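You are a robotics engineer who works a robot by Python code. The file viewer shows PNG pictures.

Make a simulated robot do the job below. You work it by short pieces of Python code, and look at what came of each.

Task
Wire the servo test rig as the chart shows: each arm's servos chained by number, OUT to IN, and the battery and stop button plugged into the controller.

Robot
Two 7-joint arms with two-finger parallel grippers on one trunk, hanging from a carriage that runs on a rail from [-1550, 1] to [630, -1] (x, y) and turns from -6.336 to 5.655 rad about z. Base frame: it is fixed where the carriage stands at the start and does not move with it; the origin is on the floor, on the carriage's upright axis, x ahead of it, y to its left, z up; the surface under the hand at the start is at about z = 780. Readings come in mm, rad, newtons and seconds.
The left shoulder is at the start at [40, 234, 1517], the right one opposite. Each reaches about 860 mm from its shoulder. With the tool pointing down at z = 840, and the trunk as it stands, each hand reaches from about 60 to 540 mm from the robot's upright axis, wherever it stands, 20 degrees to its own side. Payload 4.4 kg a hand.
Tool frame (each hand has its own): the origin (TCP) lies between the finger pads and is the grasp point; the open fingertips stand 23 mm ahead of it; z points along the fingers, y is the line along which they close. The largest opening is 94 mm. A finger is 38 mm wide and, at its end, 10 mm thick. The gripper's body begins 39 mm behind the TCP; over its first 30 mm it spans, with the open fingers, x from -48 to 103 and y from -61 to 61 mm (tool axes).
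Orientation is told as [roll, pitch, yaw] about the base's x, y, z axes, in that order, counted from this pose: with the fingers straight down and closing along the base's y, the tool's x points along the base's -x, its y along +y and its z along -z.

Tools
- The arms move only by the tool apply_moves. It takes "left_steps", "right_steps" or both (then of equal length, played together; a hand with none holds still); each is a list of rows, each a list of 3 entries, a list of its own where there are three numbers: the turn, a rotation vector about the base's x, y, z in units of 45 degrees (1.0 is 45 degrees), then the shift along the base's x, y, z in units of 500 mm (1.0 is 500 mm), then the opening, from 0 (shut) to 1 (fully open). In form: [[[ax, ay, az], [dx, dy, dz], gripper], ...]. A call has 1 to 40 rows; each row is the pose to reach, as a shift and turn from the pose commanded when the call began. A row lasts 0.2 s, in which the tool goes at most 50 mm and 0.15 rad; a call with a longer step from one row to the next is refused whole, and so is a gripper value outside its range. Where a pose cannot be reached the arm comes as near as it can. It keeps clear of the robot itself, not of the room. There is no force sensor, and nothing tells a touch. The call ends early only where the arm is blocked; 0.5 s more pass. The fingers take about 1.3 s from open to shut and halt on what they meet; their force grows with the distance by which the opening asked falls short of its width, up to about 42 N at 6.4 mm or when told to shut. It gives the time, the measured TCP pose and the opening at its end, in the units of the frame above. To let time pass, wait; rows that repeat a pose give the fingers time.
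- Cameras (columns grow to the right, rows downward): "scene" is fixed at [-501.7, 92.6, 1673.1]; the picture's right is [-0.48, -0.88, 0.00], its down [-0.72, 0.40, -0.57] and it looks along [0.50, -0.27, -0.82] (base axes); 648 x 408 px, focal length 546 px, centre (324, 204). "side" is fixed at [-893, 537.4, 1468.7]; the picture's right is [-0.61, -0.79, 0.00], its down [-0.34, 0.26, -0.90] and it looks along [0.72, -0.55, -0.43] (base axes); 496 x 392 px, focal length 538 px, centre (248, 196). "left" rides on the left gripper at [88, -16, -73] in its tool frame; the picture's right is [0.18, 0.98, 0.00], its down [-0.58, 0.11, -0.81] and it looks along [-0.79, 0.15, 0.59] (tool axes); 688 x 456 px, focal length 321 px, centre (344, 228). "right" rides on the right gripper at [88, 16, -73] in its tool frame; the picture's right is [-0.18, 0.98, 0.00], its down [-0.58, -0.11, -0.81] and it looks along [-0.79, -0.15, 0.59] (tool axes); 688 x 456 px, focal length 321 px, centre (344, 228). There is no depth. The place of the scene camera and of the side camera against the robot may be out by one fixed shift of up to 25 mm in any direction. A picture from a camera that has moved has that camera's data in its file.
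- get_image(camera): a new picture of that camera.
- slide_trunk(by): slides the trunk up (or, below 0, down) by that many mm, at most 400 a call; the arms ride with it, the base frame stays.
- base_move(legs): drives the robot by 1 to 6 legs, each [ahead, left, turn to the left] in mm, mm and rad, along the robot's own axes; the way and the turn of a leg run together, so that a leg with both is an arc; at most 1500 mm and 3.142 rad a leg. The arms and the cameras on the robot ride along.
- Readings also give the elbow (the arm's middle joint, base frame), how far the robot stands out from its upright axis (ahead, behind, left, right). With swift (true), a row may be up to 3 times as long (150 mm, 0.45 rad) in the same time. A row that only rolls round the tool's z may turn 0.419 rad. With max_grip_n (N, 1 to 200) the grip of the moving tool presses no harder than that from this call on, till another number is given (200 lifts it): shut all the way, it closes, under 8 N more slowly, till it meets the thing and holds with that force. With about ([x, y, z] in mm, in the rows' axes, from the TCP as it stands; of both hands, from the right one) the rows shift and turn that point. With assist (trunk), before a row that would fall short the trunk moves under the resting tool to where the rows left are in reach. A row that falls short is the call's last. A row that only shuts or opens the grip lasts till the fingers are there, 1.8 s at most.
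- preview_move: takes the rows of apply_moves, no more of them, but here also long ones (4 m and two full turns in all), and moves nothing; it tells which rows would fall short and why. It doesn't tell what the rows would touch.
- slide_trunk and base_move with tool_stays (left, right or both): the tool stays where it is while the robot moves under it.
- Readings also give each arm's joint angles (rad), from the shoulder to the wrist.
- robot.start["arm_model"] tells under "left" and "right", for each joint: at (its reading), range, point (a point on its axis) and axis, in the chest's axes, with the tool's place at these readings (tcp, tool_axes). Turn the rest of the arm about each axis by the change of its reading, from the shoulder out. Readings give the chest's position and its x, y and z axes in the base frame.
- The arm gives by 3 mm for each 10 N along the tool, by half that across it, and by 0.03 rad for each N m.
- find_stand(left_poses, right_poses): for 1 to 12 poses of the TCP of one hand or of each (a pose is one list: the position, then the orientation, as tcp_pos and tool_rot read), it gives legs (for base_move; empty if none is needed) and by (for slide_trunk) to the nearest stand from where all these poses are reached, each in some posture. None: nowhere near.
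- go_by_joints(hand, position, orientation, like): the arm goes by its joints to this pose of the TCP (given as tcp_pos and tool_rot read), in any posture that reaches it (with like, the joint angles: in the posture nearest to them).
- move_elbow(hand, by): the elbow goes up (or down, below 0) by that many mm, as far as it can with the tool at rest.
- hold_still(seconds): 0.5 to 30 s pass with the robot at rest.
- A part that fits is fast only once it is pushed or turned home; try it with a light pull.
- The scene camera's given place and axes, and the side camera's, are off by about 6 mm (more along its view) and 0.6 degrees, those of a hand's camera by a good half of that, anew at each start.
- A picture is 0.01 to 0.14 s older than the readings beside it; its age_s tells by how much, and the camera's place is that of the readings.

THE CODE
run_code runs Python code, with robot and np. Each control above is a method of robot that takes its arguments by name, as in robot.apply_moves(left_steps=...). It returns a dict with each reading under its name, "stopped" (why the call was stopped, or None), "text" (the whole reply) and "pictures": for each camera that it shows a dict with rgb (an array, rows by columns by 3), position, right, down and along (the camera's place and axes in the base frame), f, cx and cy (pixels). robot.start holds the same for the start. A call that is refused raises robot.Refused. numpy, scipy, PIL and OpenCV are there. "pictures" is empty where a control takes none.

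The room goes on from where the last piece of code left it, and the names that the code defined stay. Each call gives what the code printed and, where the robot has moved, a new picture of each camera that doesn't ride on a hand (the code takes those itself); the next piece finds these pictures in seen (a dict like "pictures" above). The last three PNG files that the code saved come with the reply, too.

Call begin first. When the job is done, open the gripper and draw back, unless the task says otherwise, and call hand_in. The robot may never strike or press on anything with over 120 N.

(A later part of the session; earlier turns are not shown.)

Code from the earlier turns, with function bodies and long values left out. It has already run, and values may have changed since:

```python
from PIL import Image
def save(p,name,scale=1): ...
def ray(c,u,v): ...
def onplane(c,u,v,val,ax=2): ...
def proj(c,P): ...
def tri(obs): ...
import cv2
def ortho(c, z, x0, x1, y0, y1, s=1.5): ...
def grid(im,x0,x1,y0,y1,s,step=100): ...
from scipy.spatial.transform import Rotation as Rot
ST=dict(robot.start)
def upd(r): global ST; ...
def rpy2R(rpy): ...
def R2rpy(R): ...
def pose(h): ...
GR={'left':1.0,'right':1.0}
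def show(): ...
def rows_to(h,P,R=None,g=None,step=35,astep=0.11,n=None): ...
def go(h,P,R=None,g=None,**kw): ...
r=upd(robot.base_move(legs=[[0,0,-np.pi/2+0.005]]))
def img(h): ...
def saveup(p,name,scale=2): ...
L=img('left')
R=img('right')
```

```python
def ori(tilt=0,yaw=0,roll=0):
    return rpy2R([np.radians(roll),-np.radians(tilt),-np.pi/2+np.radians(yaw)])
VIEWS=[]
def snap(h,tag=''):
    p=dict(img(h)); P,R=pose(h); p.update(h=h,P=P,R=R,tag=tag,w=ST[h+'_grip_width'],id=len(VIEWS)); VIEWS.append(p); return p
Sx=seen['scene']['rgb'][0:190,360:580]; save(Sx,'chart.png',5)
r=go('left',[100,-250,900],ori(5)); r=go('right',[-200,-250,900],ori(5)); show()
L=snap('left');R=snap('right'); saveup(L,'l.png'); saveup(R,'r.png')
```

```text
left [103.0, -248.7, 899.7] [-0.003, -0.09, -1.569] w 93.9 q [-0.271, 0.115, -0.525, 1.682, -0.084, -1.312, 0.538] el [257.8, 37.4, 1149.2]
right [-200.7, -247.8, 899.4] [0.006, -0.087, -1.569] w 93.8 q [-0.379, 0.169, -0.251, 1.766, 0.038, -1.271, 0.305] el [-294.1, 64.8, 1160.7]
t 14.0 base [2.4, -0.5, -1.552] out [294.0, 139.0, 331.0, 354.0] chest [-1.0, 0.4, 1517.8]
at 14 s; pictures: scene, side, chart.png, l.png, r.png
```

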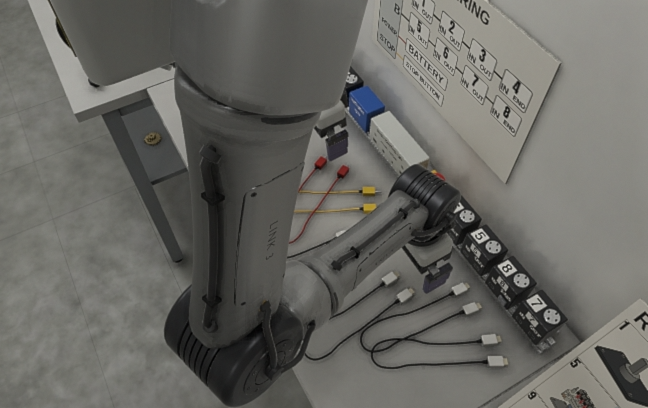

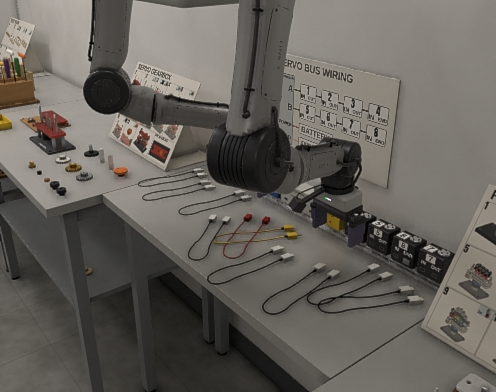

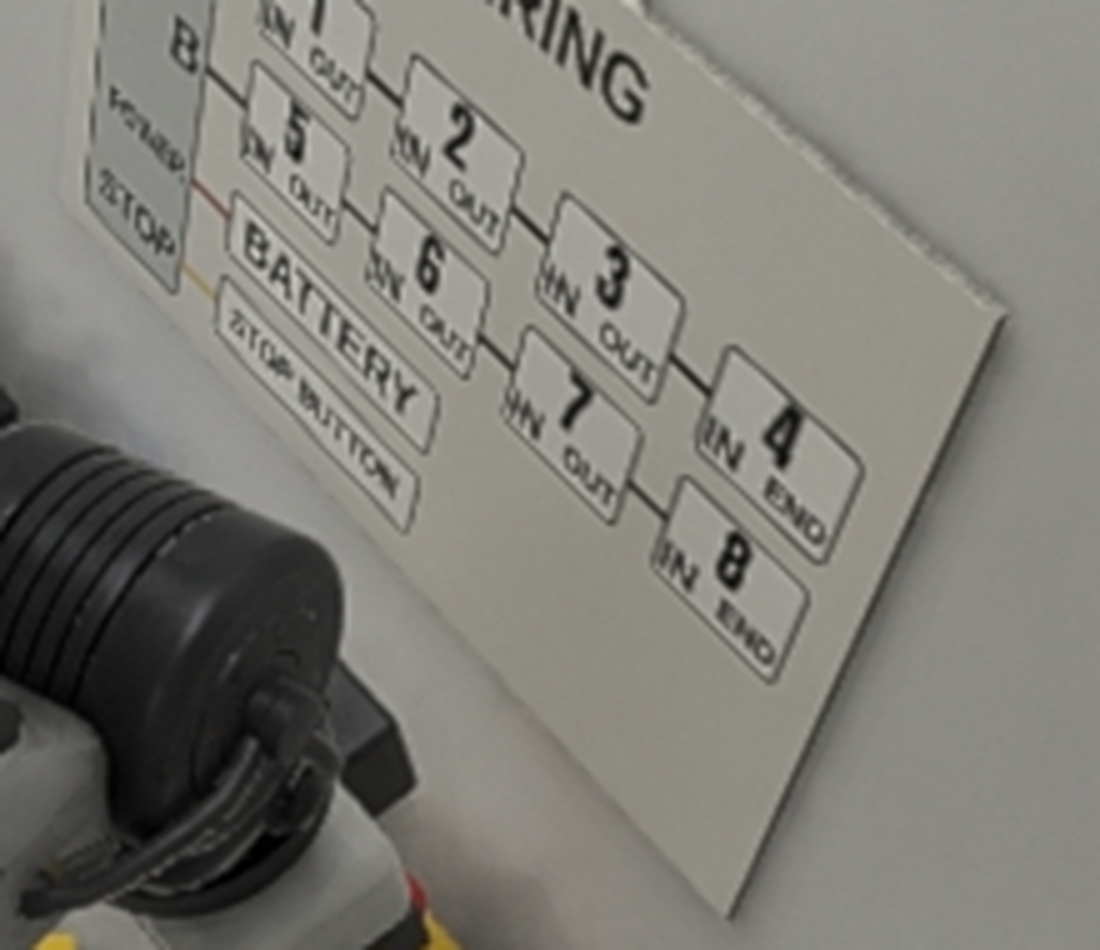

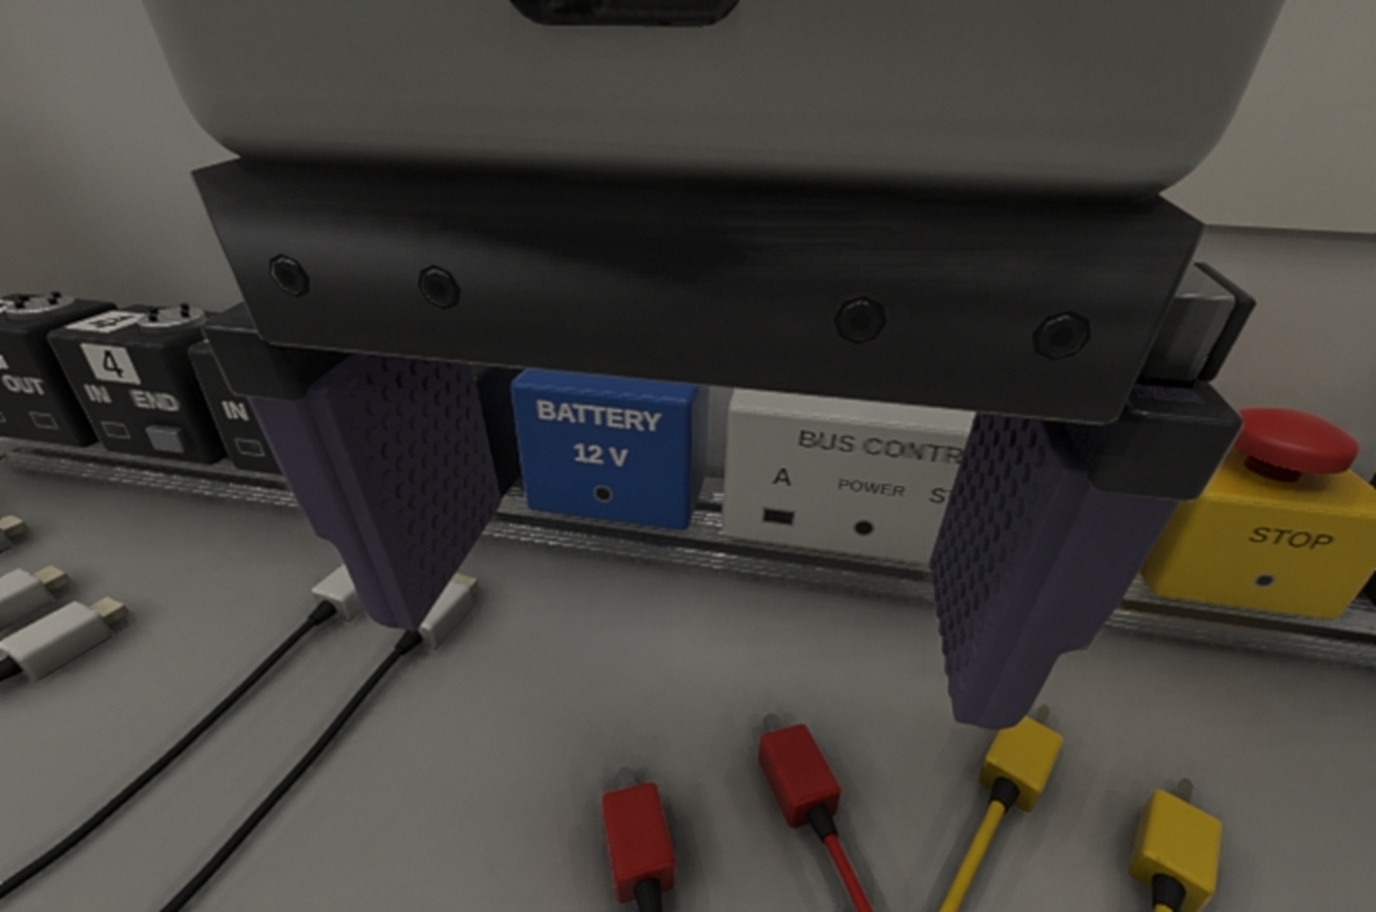

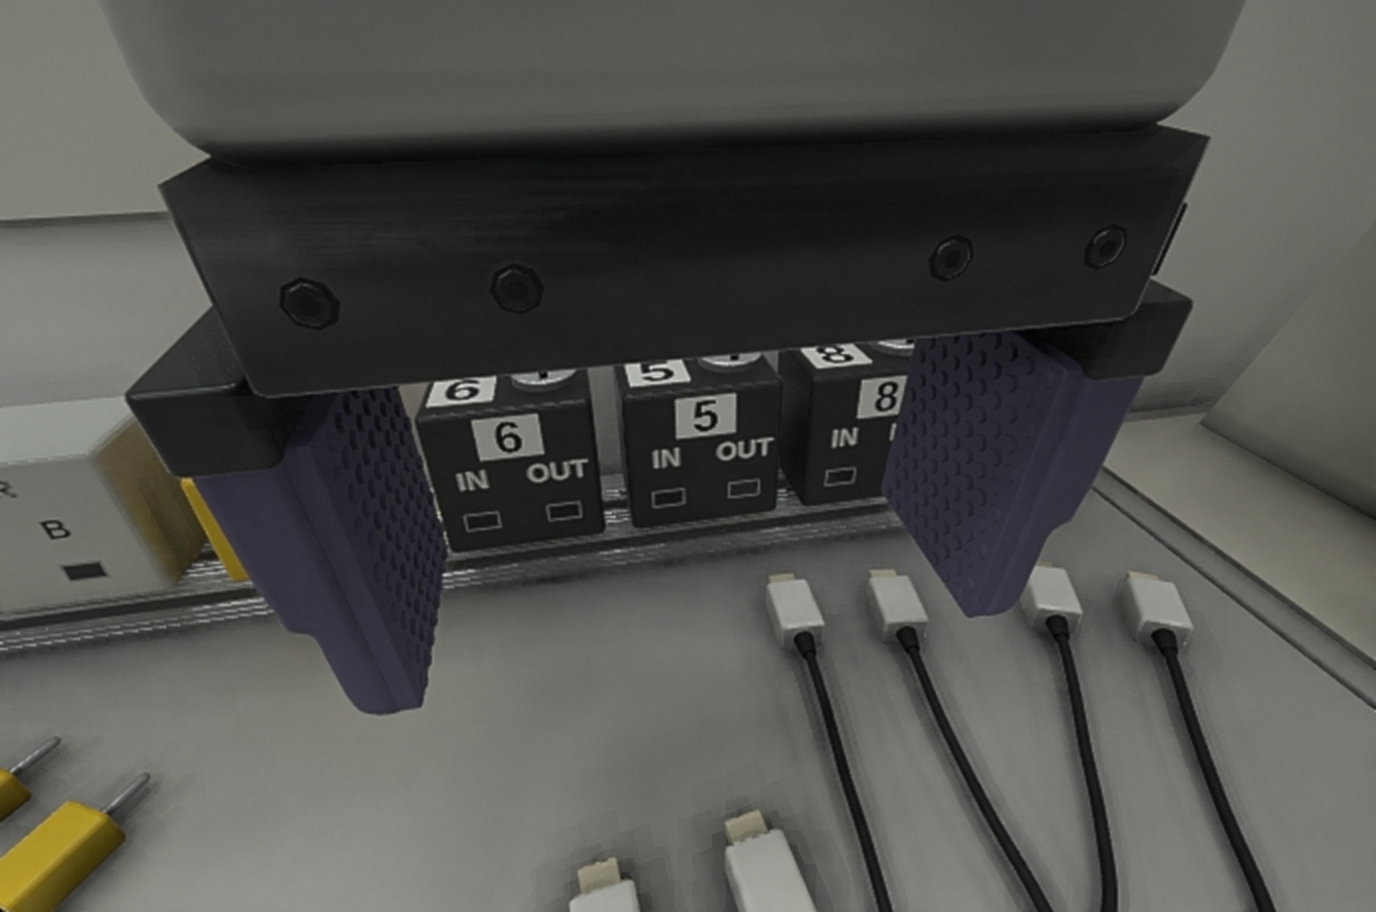

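```python
for p in VIEWS:
    print(p['h'],p['R'].T@(p['position']-p['P']),p['R'].T@p['along'],p['R'].T@p['right'])
def go2(PL,RL,PR,RR,step=35,astep=0.11):
    n=max(len(rows_to('left',PL,RL,step=step,astep=astep)),len(rows_to('right',PR,RR,step=step,astep=astep)))
    return upd(robot.apply_moves(left_steps=rows_to('left',PL,RL,n=n),right_steps=rows_to('right',PR,RR,n=n)))
cal=[((0,-280,860),(10,0,0)),((50,-280,860),(10,-25,0)),((-40,-280,860),(10,25,0)),((0,-270,850),(22,0,0)),
     ((0,-270,880),(5,0,18)),((0,-270,880),(5,0,-18)),((0,-280,900),(-12,0,0)),((60,-230,880),(10,-15,10)),((-50,-220,870),(15,15,-10))]
for (dx,y,z),o in cal:
    go2([200+dx,y,z],ori(*o),[-170+dx,y,z],ori(*o))
    upd(robot.hold_still(seconds=0.5))
    snap('left','cal');snap('right','cal')
    print(ST['left_elbow'],ST['right_elbow'],ST['stands out'])
show()
def mosaic(ps,name,cols=3,scale=1,crop=(150,456)):
    ims=[p['rgb'][::-1,::-1][crop[0]:crop[1]] for p in ps]
    while len(ims)%cols: ims.append(np.zeros_like(ims[0]))
    save(np.vstack([np.hstack(ims[i:i+cols]) for i in range(0,len(ims),cols)]),name,scale)
mosaic([p for p in VIEWS if p['h']=='left' and p['tag']=='cal'],'l.png')
mosaic([p for p in VIEWS if p['h']=='right' and p['tag']=='cal'],'r.png')
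```

```text
left [ 87.9  -18.05 -72.14] [-0.79  0.15  0.59] [ 0.19  0.98 -0.  ]
right [ 88.68  18.32 -74.98] [-0.79 -0.15  0.59] [-0.18  0.98  0.  ]
[316.0, 17.3, 1154.5] [-265.1, 33.5, 1152.6] [325.0, 111.0, 393.0, 325.0]
[390.3, -3.2, 1177.6] [-181.8, 32.2, 1150.7] [329.0, 108.0, 474.0, 299.0]
[248.9, 31.6, 1147.7] [-338.6, 17.5, 1156.9] [328.0, 100.0, 309.0, 410.0]
[318.7, 49.0, 1157.9] [-247.9, 67.3, 1157.4] [301.0, 146.0, 394.0, 309.0]
[287.6, 18.8, 1147.4] [-306.2, 33.8, 1161.8] [317.0, 112.0, 359.0, 371.0]
[341.8, 28.6, 1164.0] [-246.0, 22.3, 1148.9] [319.0, 102.0, 415.0, 313.0]
[323.2, -23.5, 1149.7] [-257.1, -8.5, 1139.7] [374.0, 94.0, 396.0, 319.0]
[384.7, 60.1, 1185.6] [-218.0, 89.8, 1165.5] [274.0, 167.0, 465.0, 293.0]
[289.5, 91.1, 1167.2] [-314.5, 97.0, 1174.9] [260.0, 179.0, 360.0, 379.0]
left [153.0, -222.6, 869.6] [-0.172, -0.256, -1.314] w 93.9 q [-0.426, 0.183, -0.4, 1.67, -0.038, -0.901, 0.674] el [289.5, 91.1, 1167.2]
right [-221.1, -218.2, 870.3] [-0.174, -0.258, -1.307] w 93.8 q [-0.475, 0.229, -0.323, 1.703, -0.202, -0.963, 0.271] el [-314.5, 97.0, 1174.9]
t 32.1 base [2.4, -0.5, -1.552] out [260.0, 179.0, 360.0, 379.0] chest [-1.0, 0.3, 1517.2]
at 32 s; pictures: scene, side
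```

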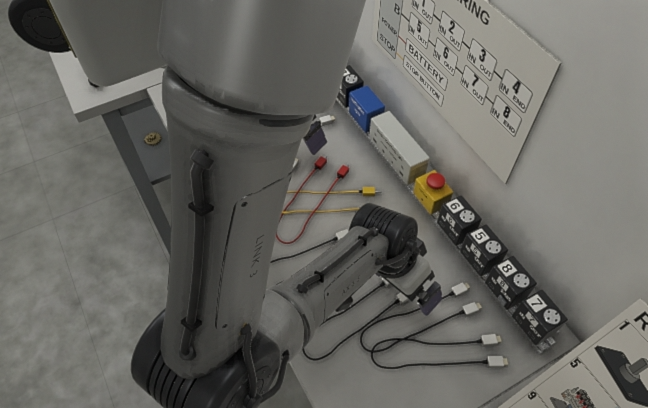

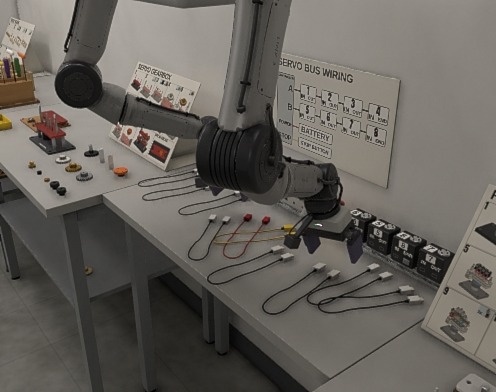

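```python
CAM={'left':(np.array([88.,-16,-73]),),'right':(np.array([88.,16,-73]),)}
for h in ('left','right'):
  for p in VIEWS:
    if p['h']==h:
        Rc=np.array([p['right'],p['down'],p['along']]).T
        print(p['id'],h,p['P'],p['R'].T@(p['position']-p['P']),np.round(Rot.from_matrix(p['R'].T@Rc).as_rotvec(),4)*1000,p['age_s'])
mosaic([p for p in VIEWS if p['h']=='left' and p['tag']=='cal'],'ml.png',scale=0.9)
mosaic([p for p in VIEWS if p['h']=='right' and p['tag']=='cal'],'mr.png',scale=0.9)
```

```text
0 left [ 103.  -248.7  899.7] [ 87.9  -18.05 -72.14] [-781.4 -646.2 1274.1] 0.042
2 left [ 197.3 -282.1  861.9] [ 86.96 -17.77 -72.52] [-778.5 -644.4 1275.5] 0.035
4 left [ 249.7 -279.1  858.1] [ 86.35 -18.23 -73.81] [-778.9 -644.6 1276.4] 0.018
6 left [ 160.5 -281.7  860.6] [ 87.89 -16.68 -72.9 ] [-778.8 -646.  1276.8] 0.017
8 left [ 198.6 -269.9  849.6] [ 88.08 -16.1  -73.18] [-779.9 -645.9 1276.6] 0.049
10 left [ 200.8 -268.9  880.4] [ 87.92 -16.69 -73.52] [-778.2 -646.  1275.3] 0.032
12 left [ 199.2 -271.6  880.7] [ 89.   -14.98 -72.29] [-779.9 -645.6 1275. ] 0.048
14 left [ 200.6 -278.3  899.4] [ 87.77 -17.26 -73.12] [-777.2 -646.2 1275.6] 0.03
16 left [ 259.5 -229.6  880.9] [ 87.31 -16.66 -72.63] [-778.9 -645.2 1276.2] 0.046
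18 left [ 153.  -222.6  869.6] [ 89.26 -17.31 -71.59] [-779.7 -649.3 1273.2] 0.029
1 right [-200.7 -247.8  899.4] [ 88.68  18.32 -74.98] [-676.  -818.4 1609.9] 0.046
3 right [-169.  -279.8  861.1] [ 86.09  17.76 -72.4 ] [-676.8 -815.7 1610. ] 0.038
5 right [-119.9 -281.4  861.3] [ 87.58  16.79 -71.99] [-677.2 -821.  1612.3] 0.021
7 right [-210.  -279.9  858.9] [ 86.93  18.18 -72.22] [-676.6 -817.3 1611.6] 0.02
9 right [-169.7 -270.1  849.1] [ 87.84  18.05 -73.7 ] [-676.2 -815.9 1613.7] 0.019
11 right [-170.3 -271.2  881. ] [ 88.46  18.18 -73.78] [-675.9 -817.6 1613.2] 0.035
13 right [-169.6 -268.9  880.1] [ 88.53  17.92 -72.97] [-676.5 -817.6 1610.7] 0.018
15 right [-170.6 -279.3  900.9] [ 86.21  18.   -72.83] [-678.9 -814.3 1612.6] 0.034
17 right [-110.5 -230.8  879.1] [ 88.61  17.7  -72.89] [-676.1 -815.9 1611. ] 0.016
19 right [-221.1 -218.2  870.3] [ 85.89  18.51 -73.2 ] [-677.  -818.6 1612.4] 0.032
at 32 s; pictures: ml.png, mr.png
```

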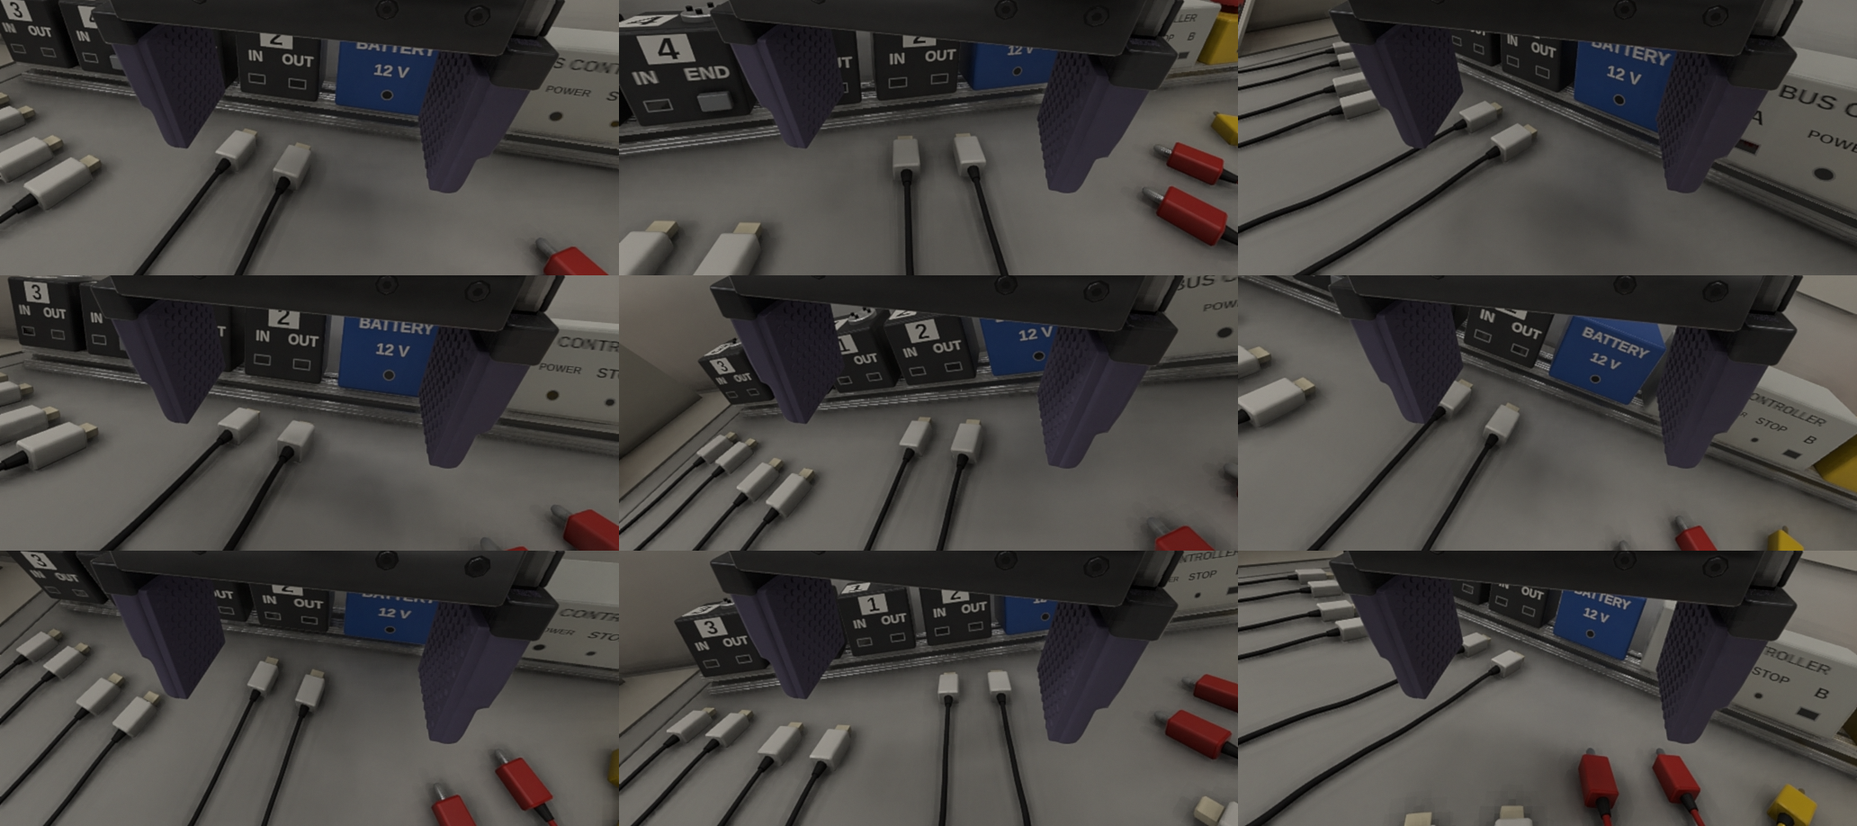

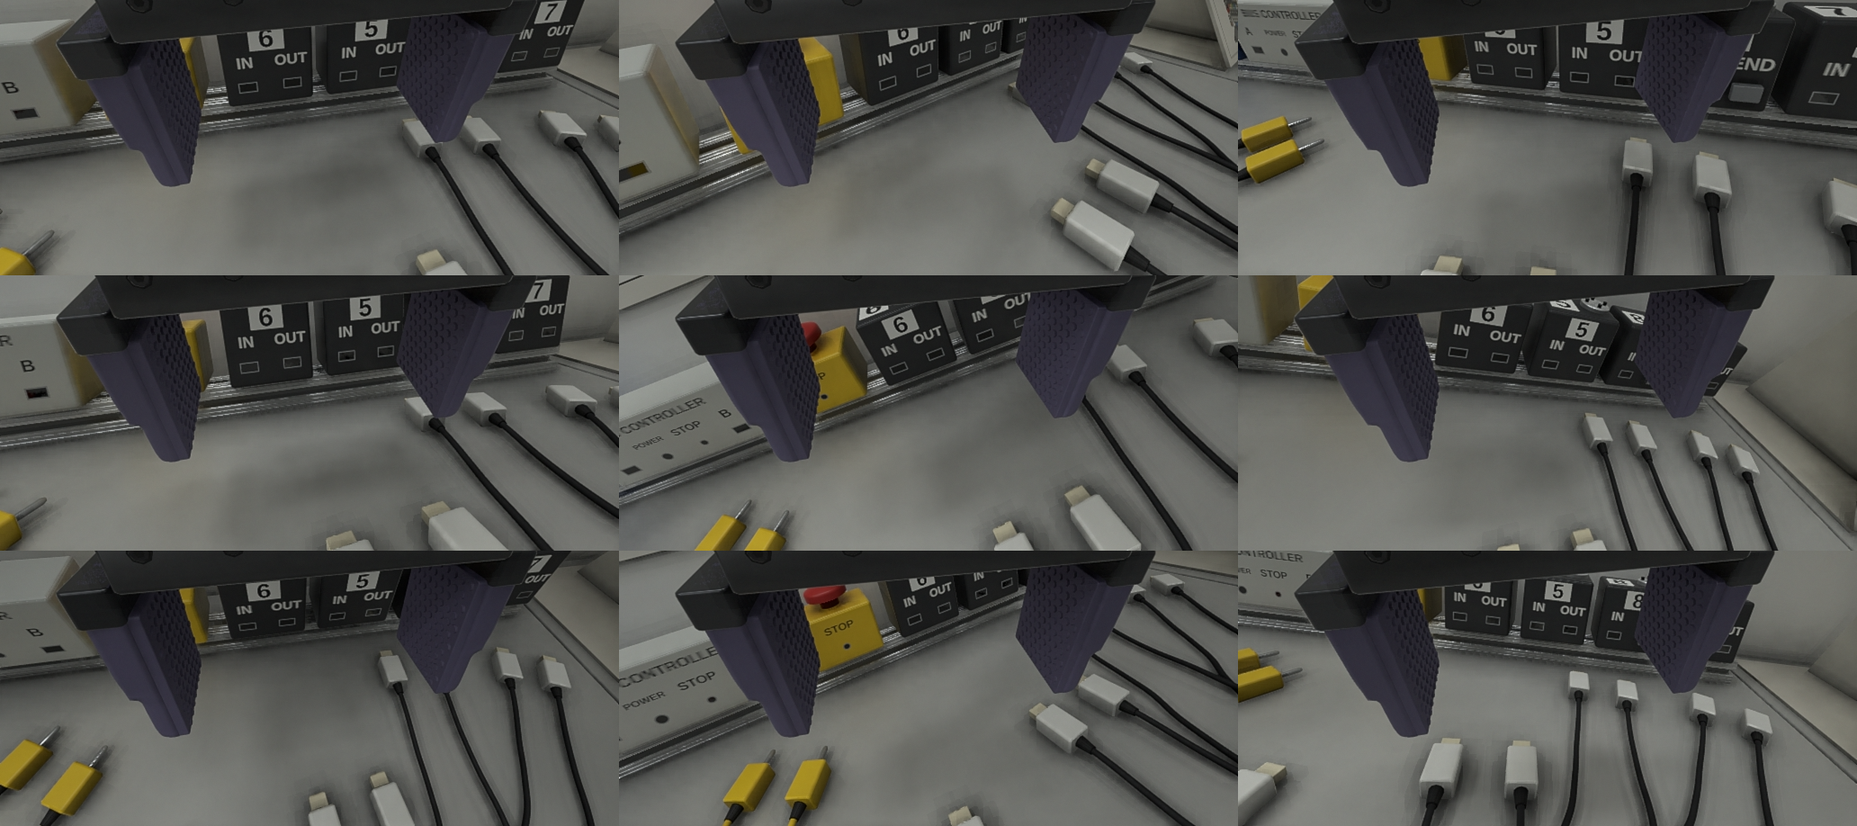

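```python
def flip(p):
    if p.get('flipped'): return p
    p['rgb']=np.ascontiguousarray(p['rgb'][::-1,::-1]); p['right']=-p['right']; p['down']=-p['down']; p['flipped']=True; return p
for p in VIEWS: flip(p)
def snap(h,tag=''):
    p=flip(dict(img(h))); P,R=pose(h); p.update(h=h,P=P,R=R,tag=tag,w=ST[h+'_grip_width'],id=len(VIEWS),q=ST[h+'_joint angles'],chest=ST['chest position']); VIEWS.append(p); return p
def mosaic(ps,name,cols=3,scale=0.9,crop=(150,456)):
    ims=[p['rgb'][crop[0]:crop[1]] for p in ps]
    while len(ims)%cols: ims.append(np.zeros_like(ims[0]))
    save(np.vstack([np.hstack(ims[i:i+cols]) for i in range(0,len(ims),cols)]),name,scale)
def mm(k,u,v): return (u/0.9-688*(k%3), v/0.9-306*(k//3)+150)
V=VIEWS
print(tri([(V[2],*mm(0,387,95)),(V[4],*mm(1,1017,71)),(V[6],*mm(2,1619,100)),(V[8],*mm(3,389,375)),(V[10],*mm(4,1038,356)),(V[12],*mm(5,1595,379)),(V[14],*mm(6,390,630)),(V[16],*mm(7,1045,617)),(V[18],*mm(8,1590,634))]))
print(tri([(V[3],*mm(0,248,87)),(V[5],*mm(1,888,82)),(V[7],*mm(2,1487,71)),(V[9],*mm(3,249,367)),(V[11],*mm(4,902,369)),(V[13],*mm(5,1458,353)),(V[15],*mm(6,248,625)),(V[17],*mm(7,917,619)),(V[19],*mm(8,1462,622))]))
def plane_img(c,O,U,Vv,w,h,s,gray=False,mask=False,interp=cv2.INTER_CUBIC):
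    a=(np.arange(int(round(w*s)))+0.5)/s-w/2; b=(np.arange(int(round(h*s)))+0.5)/s-h/2
    A,B=np.meshgrid(a,b); Q=np.asarray(O,float)+A[...,None]*np.asarray(U,float)+B[...,None]*np.asarray(Vv,float)-c['position']
    zz=Q@c['along']; zz[zz<1]=1e-3
    u=(c['cx']+c['f']*(Q@c['right'])/zz-0.5).astype(np.float32); v=(c['cy']+c['f']*(Q@c['down'])/zz-0.5).astype(np.float32)
    src=c['rgb'] if not gray else c['rgb'].astype(np.float32).mean(2)
    im=cv2.remap(src,u,v,interp)
    if mask: return im,u,v
    return im
def face(c,xc,w=500,zc=830,h=110,s=3,y=-371): return plane_img(c,[xc,y,zc],[-1,0,0],[0,0,-1],w,h,s)
save(np.vstack([face(V[i],250,600) for i in (0,2,4,8,16)]),'fl.png')
save(np.vstack([face(V[i],-130,600) for i in (1,3,7,9,19)]),'fr.png')
```

```text
(array([ 155.86, -358.35,  817.27]), [array([-0.6,  0.7]), array([-0.6,  0.2]), array([-0.3, -0.2]), array([0.1, 0.7]), array([2.5, 0.2]), array([-0.2, -0.6]), array([-1.9, -0.7]), array([ 1.6, -0.8]), array([-0.4, -0.5])])
(array([-139.48, -360.68,  819.66]), [array([1.8, 0.2]), array([-0.4,  2.6]), array([ 0.6, -1. ]), array([3.1, 2. ]), array([-2.4,  0.5]), array([ 2.8, -0.8]), array([2.3, 2.5]), array([-3. ,  1.7]), array([-0.9, -4.7])])
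at 32 s; pictures: fl.png, fr.png
```

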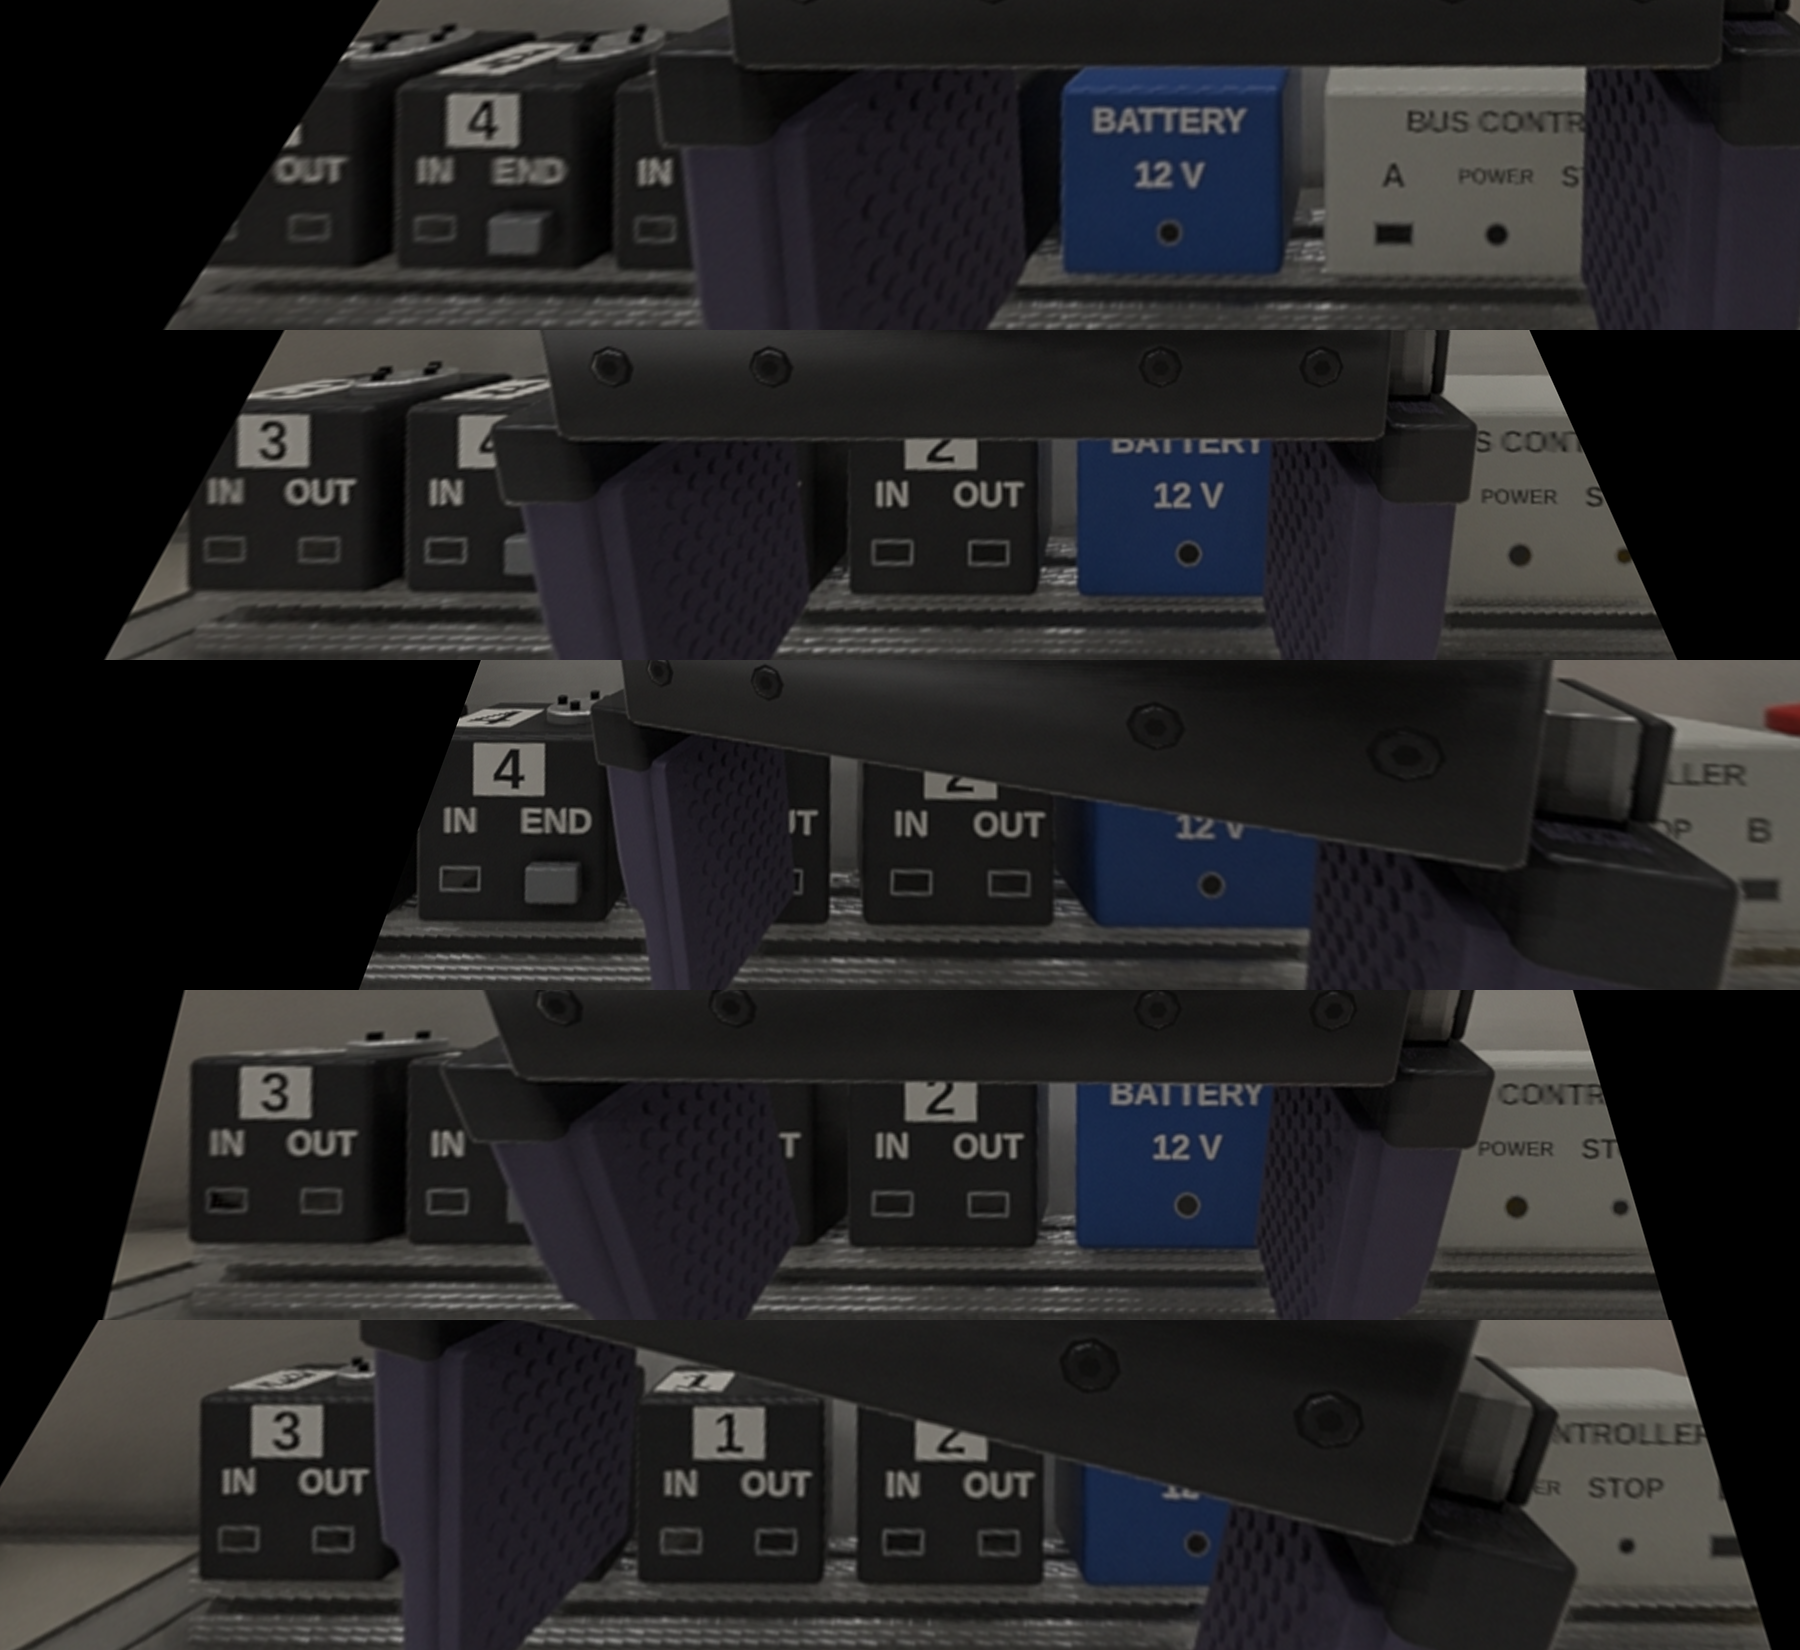

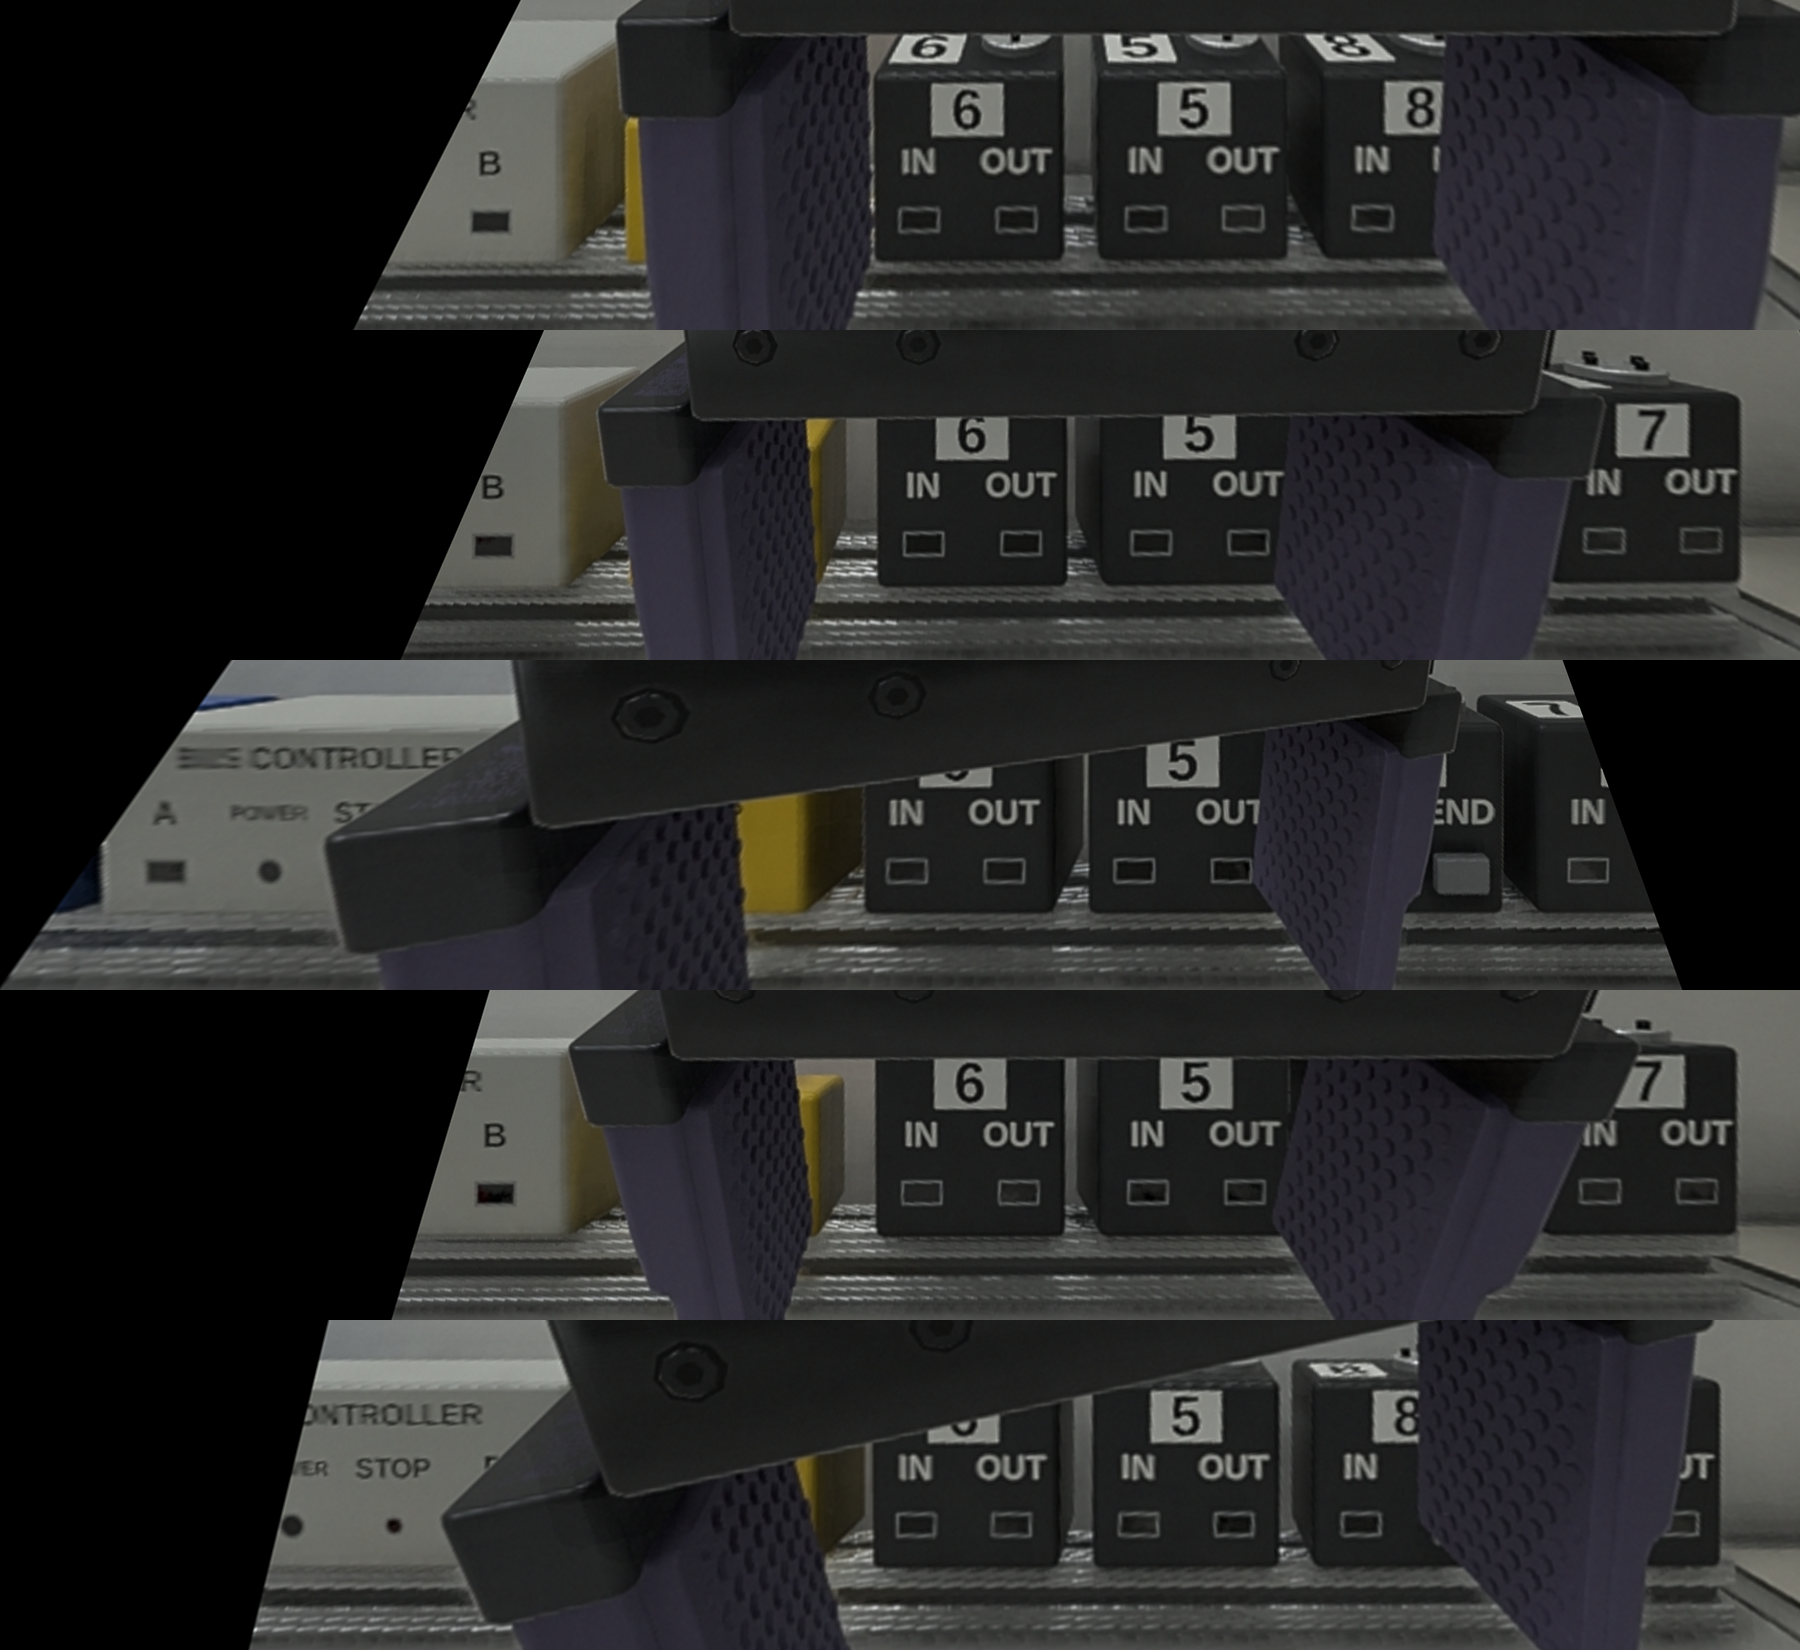

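```python
POLY={'left':[(135,0),(1290,0),(1200,160),(1255,300),(1240,440),(1180,510),(1095,650),(1025,735),(950,730),(925,570),(970,415),(475,365),(505,505),(425,635),(365,630),(310,530),(250,400),(200,330),(190,170),(230,150)],
'right':[(95,0),(1250,0),(1215,140),(1198,300),(1145,385),(1075,525),(1015,620),(965,622),(878,492),(912,340),(402,388),(452,555),(428,715),(355,718),(285,635),(165,475),(125,400),(155,185)]}
MASK={}
for h in POLY:
    m=np.ones((456,688),np.uint8); cv2.fillPoly(m,[np.round(np.array(POLY[h])/2).astype(np.int32)],0); m[:2]=0;m[-2:]=0;m[:,:2]=0;m[:,-2:]=0; MASK[h]=m
def facem(c,xc,w,zc,h,s,y):
    im,u,v=plane_img(c,[xc,y,zc],[-1,0,0],[0,0,-1],w,h,s,gray=True,mask=True)
    return im,cv2.remap(MASK[c['h']],u,v,cv2.INTER_NEAREST)
def composite(vs,xc,w,zc=835,h=80,s=2,y=-359):
    A=0;W=0
    for c in vs:
        im,m=facem(c,xc,w,zc,h,s,y)
        xs=xc-((np.arange(im.shape[1])+0.5)/s-w/2)
        d=np.sqrt((xs-c['position'][0])**2+(y-c['position'][1])**2+(zc-c['position'][2])**2)
        wt=m*(150/d)**10; A=A+im*wt; W=W+wt
    return A/(W+1e-12)
im=composite(VIEWS,55,900); im=np.clip(im*1.5,0,255).astype(np.uint8); im=np.dstack([im]*3)
for x in range(-380,500,20):
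    u=int((505-x)*2); cv2.line(im,(u,150),(u,160),(255,0,0),1)
    if x%100==0: cv2.putText(im,str(x),(u+2,158),0,0.4,(255,255,0),1)
save(im,'comp.png')
```

```text
at 32 s; pictures: comp.png
```

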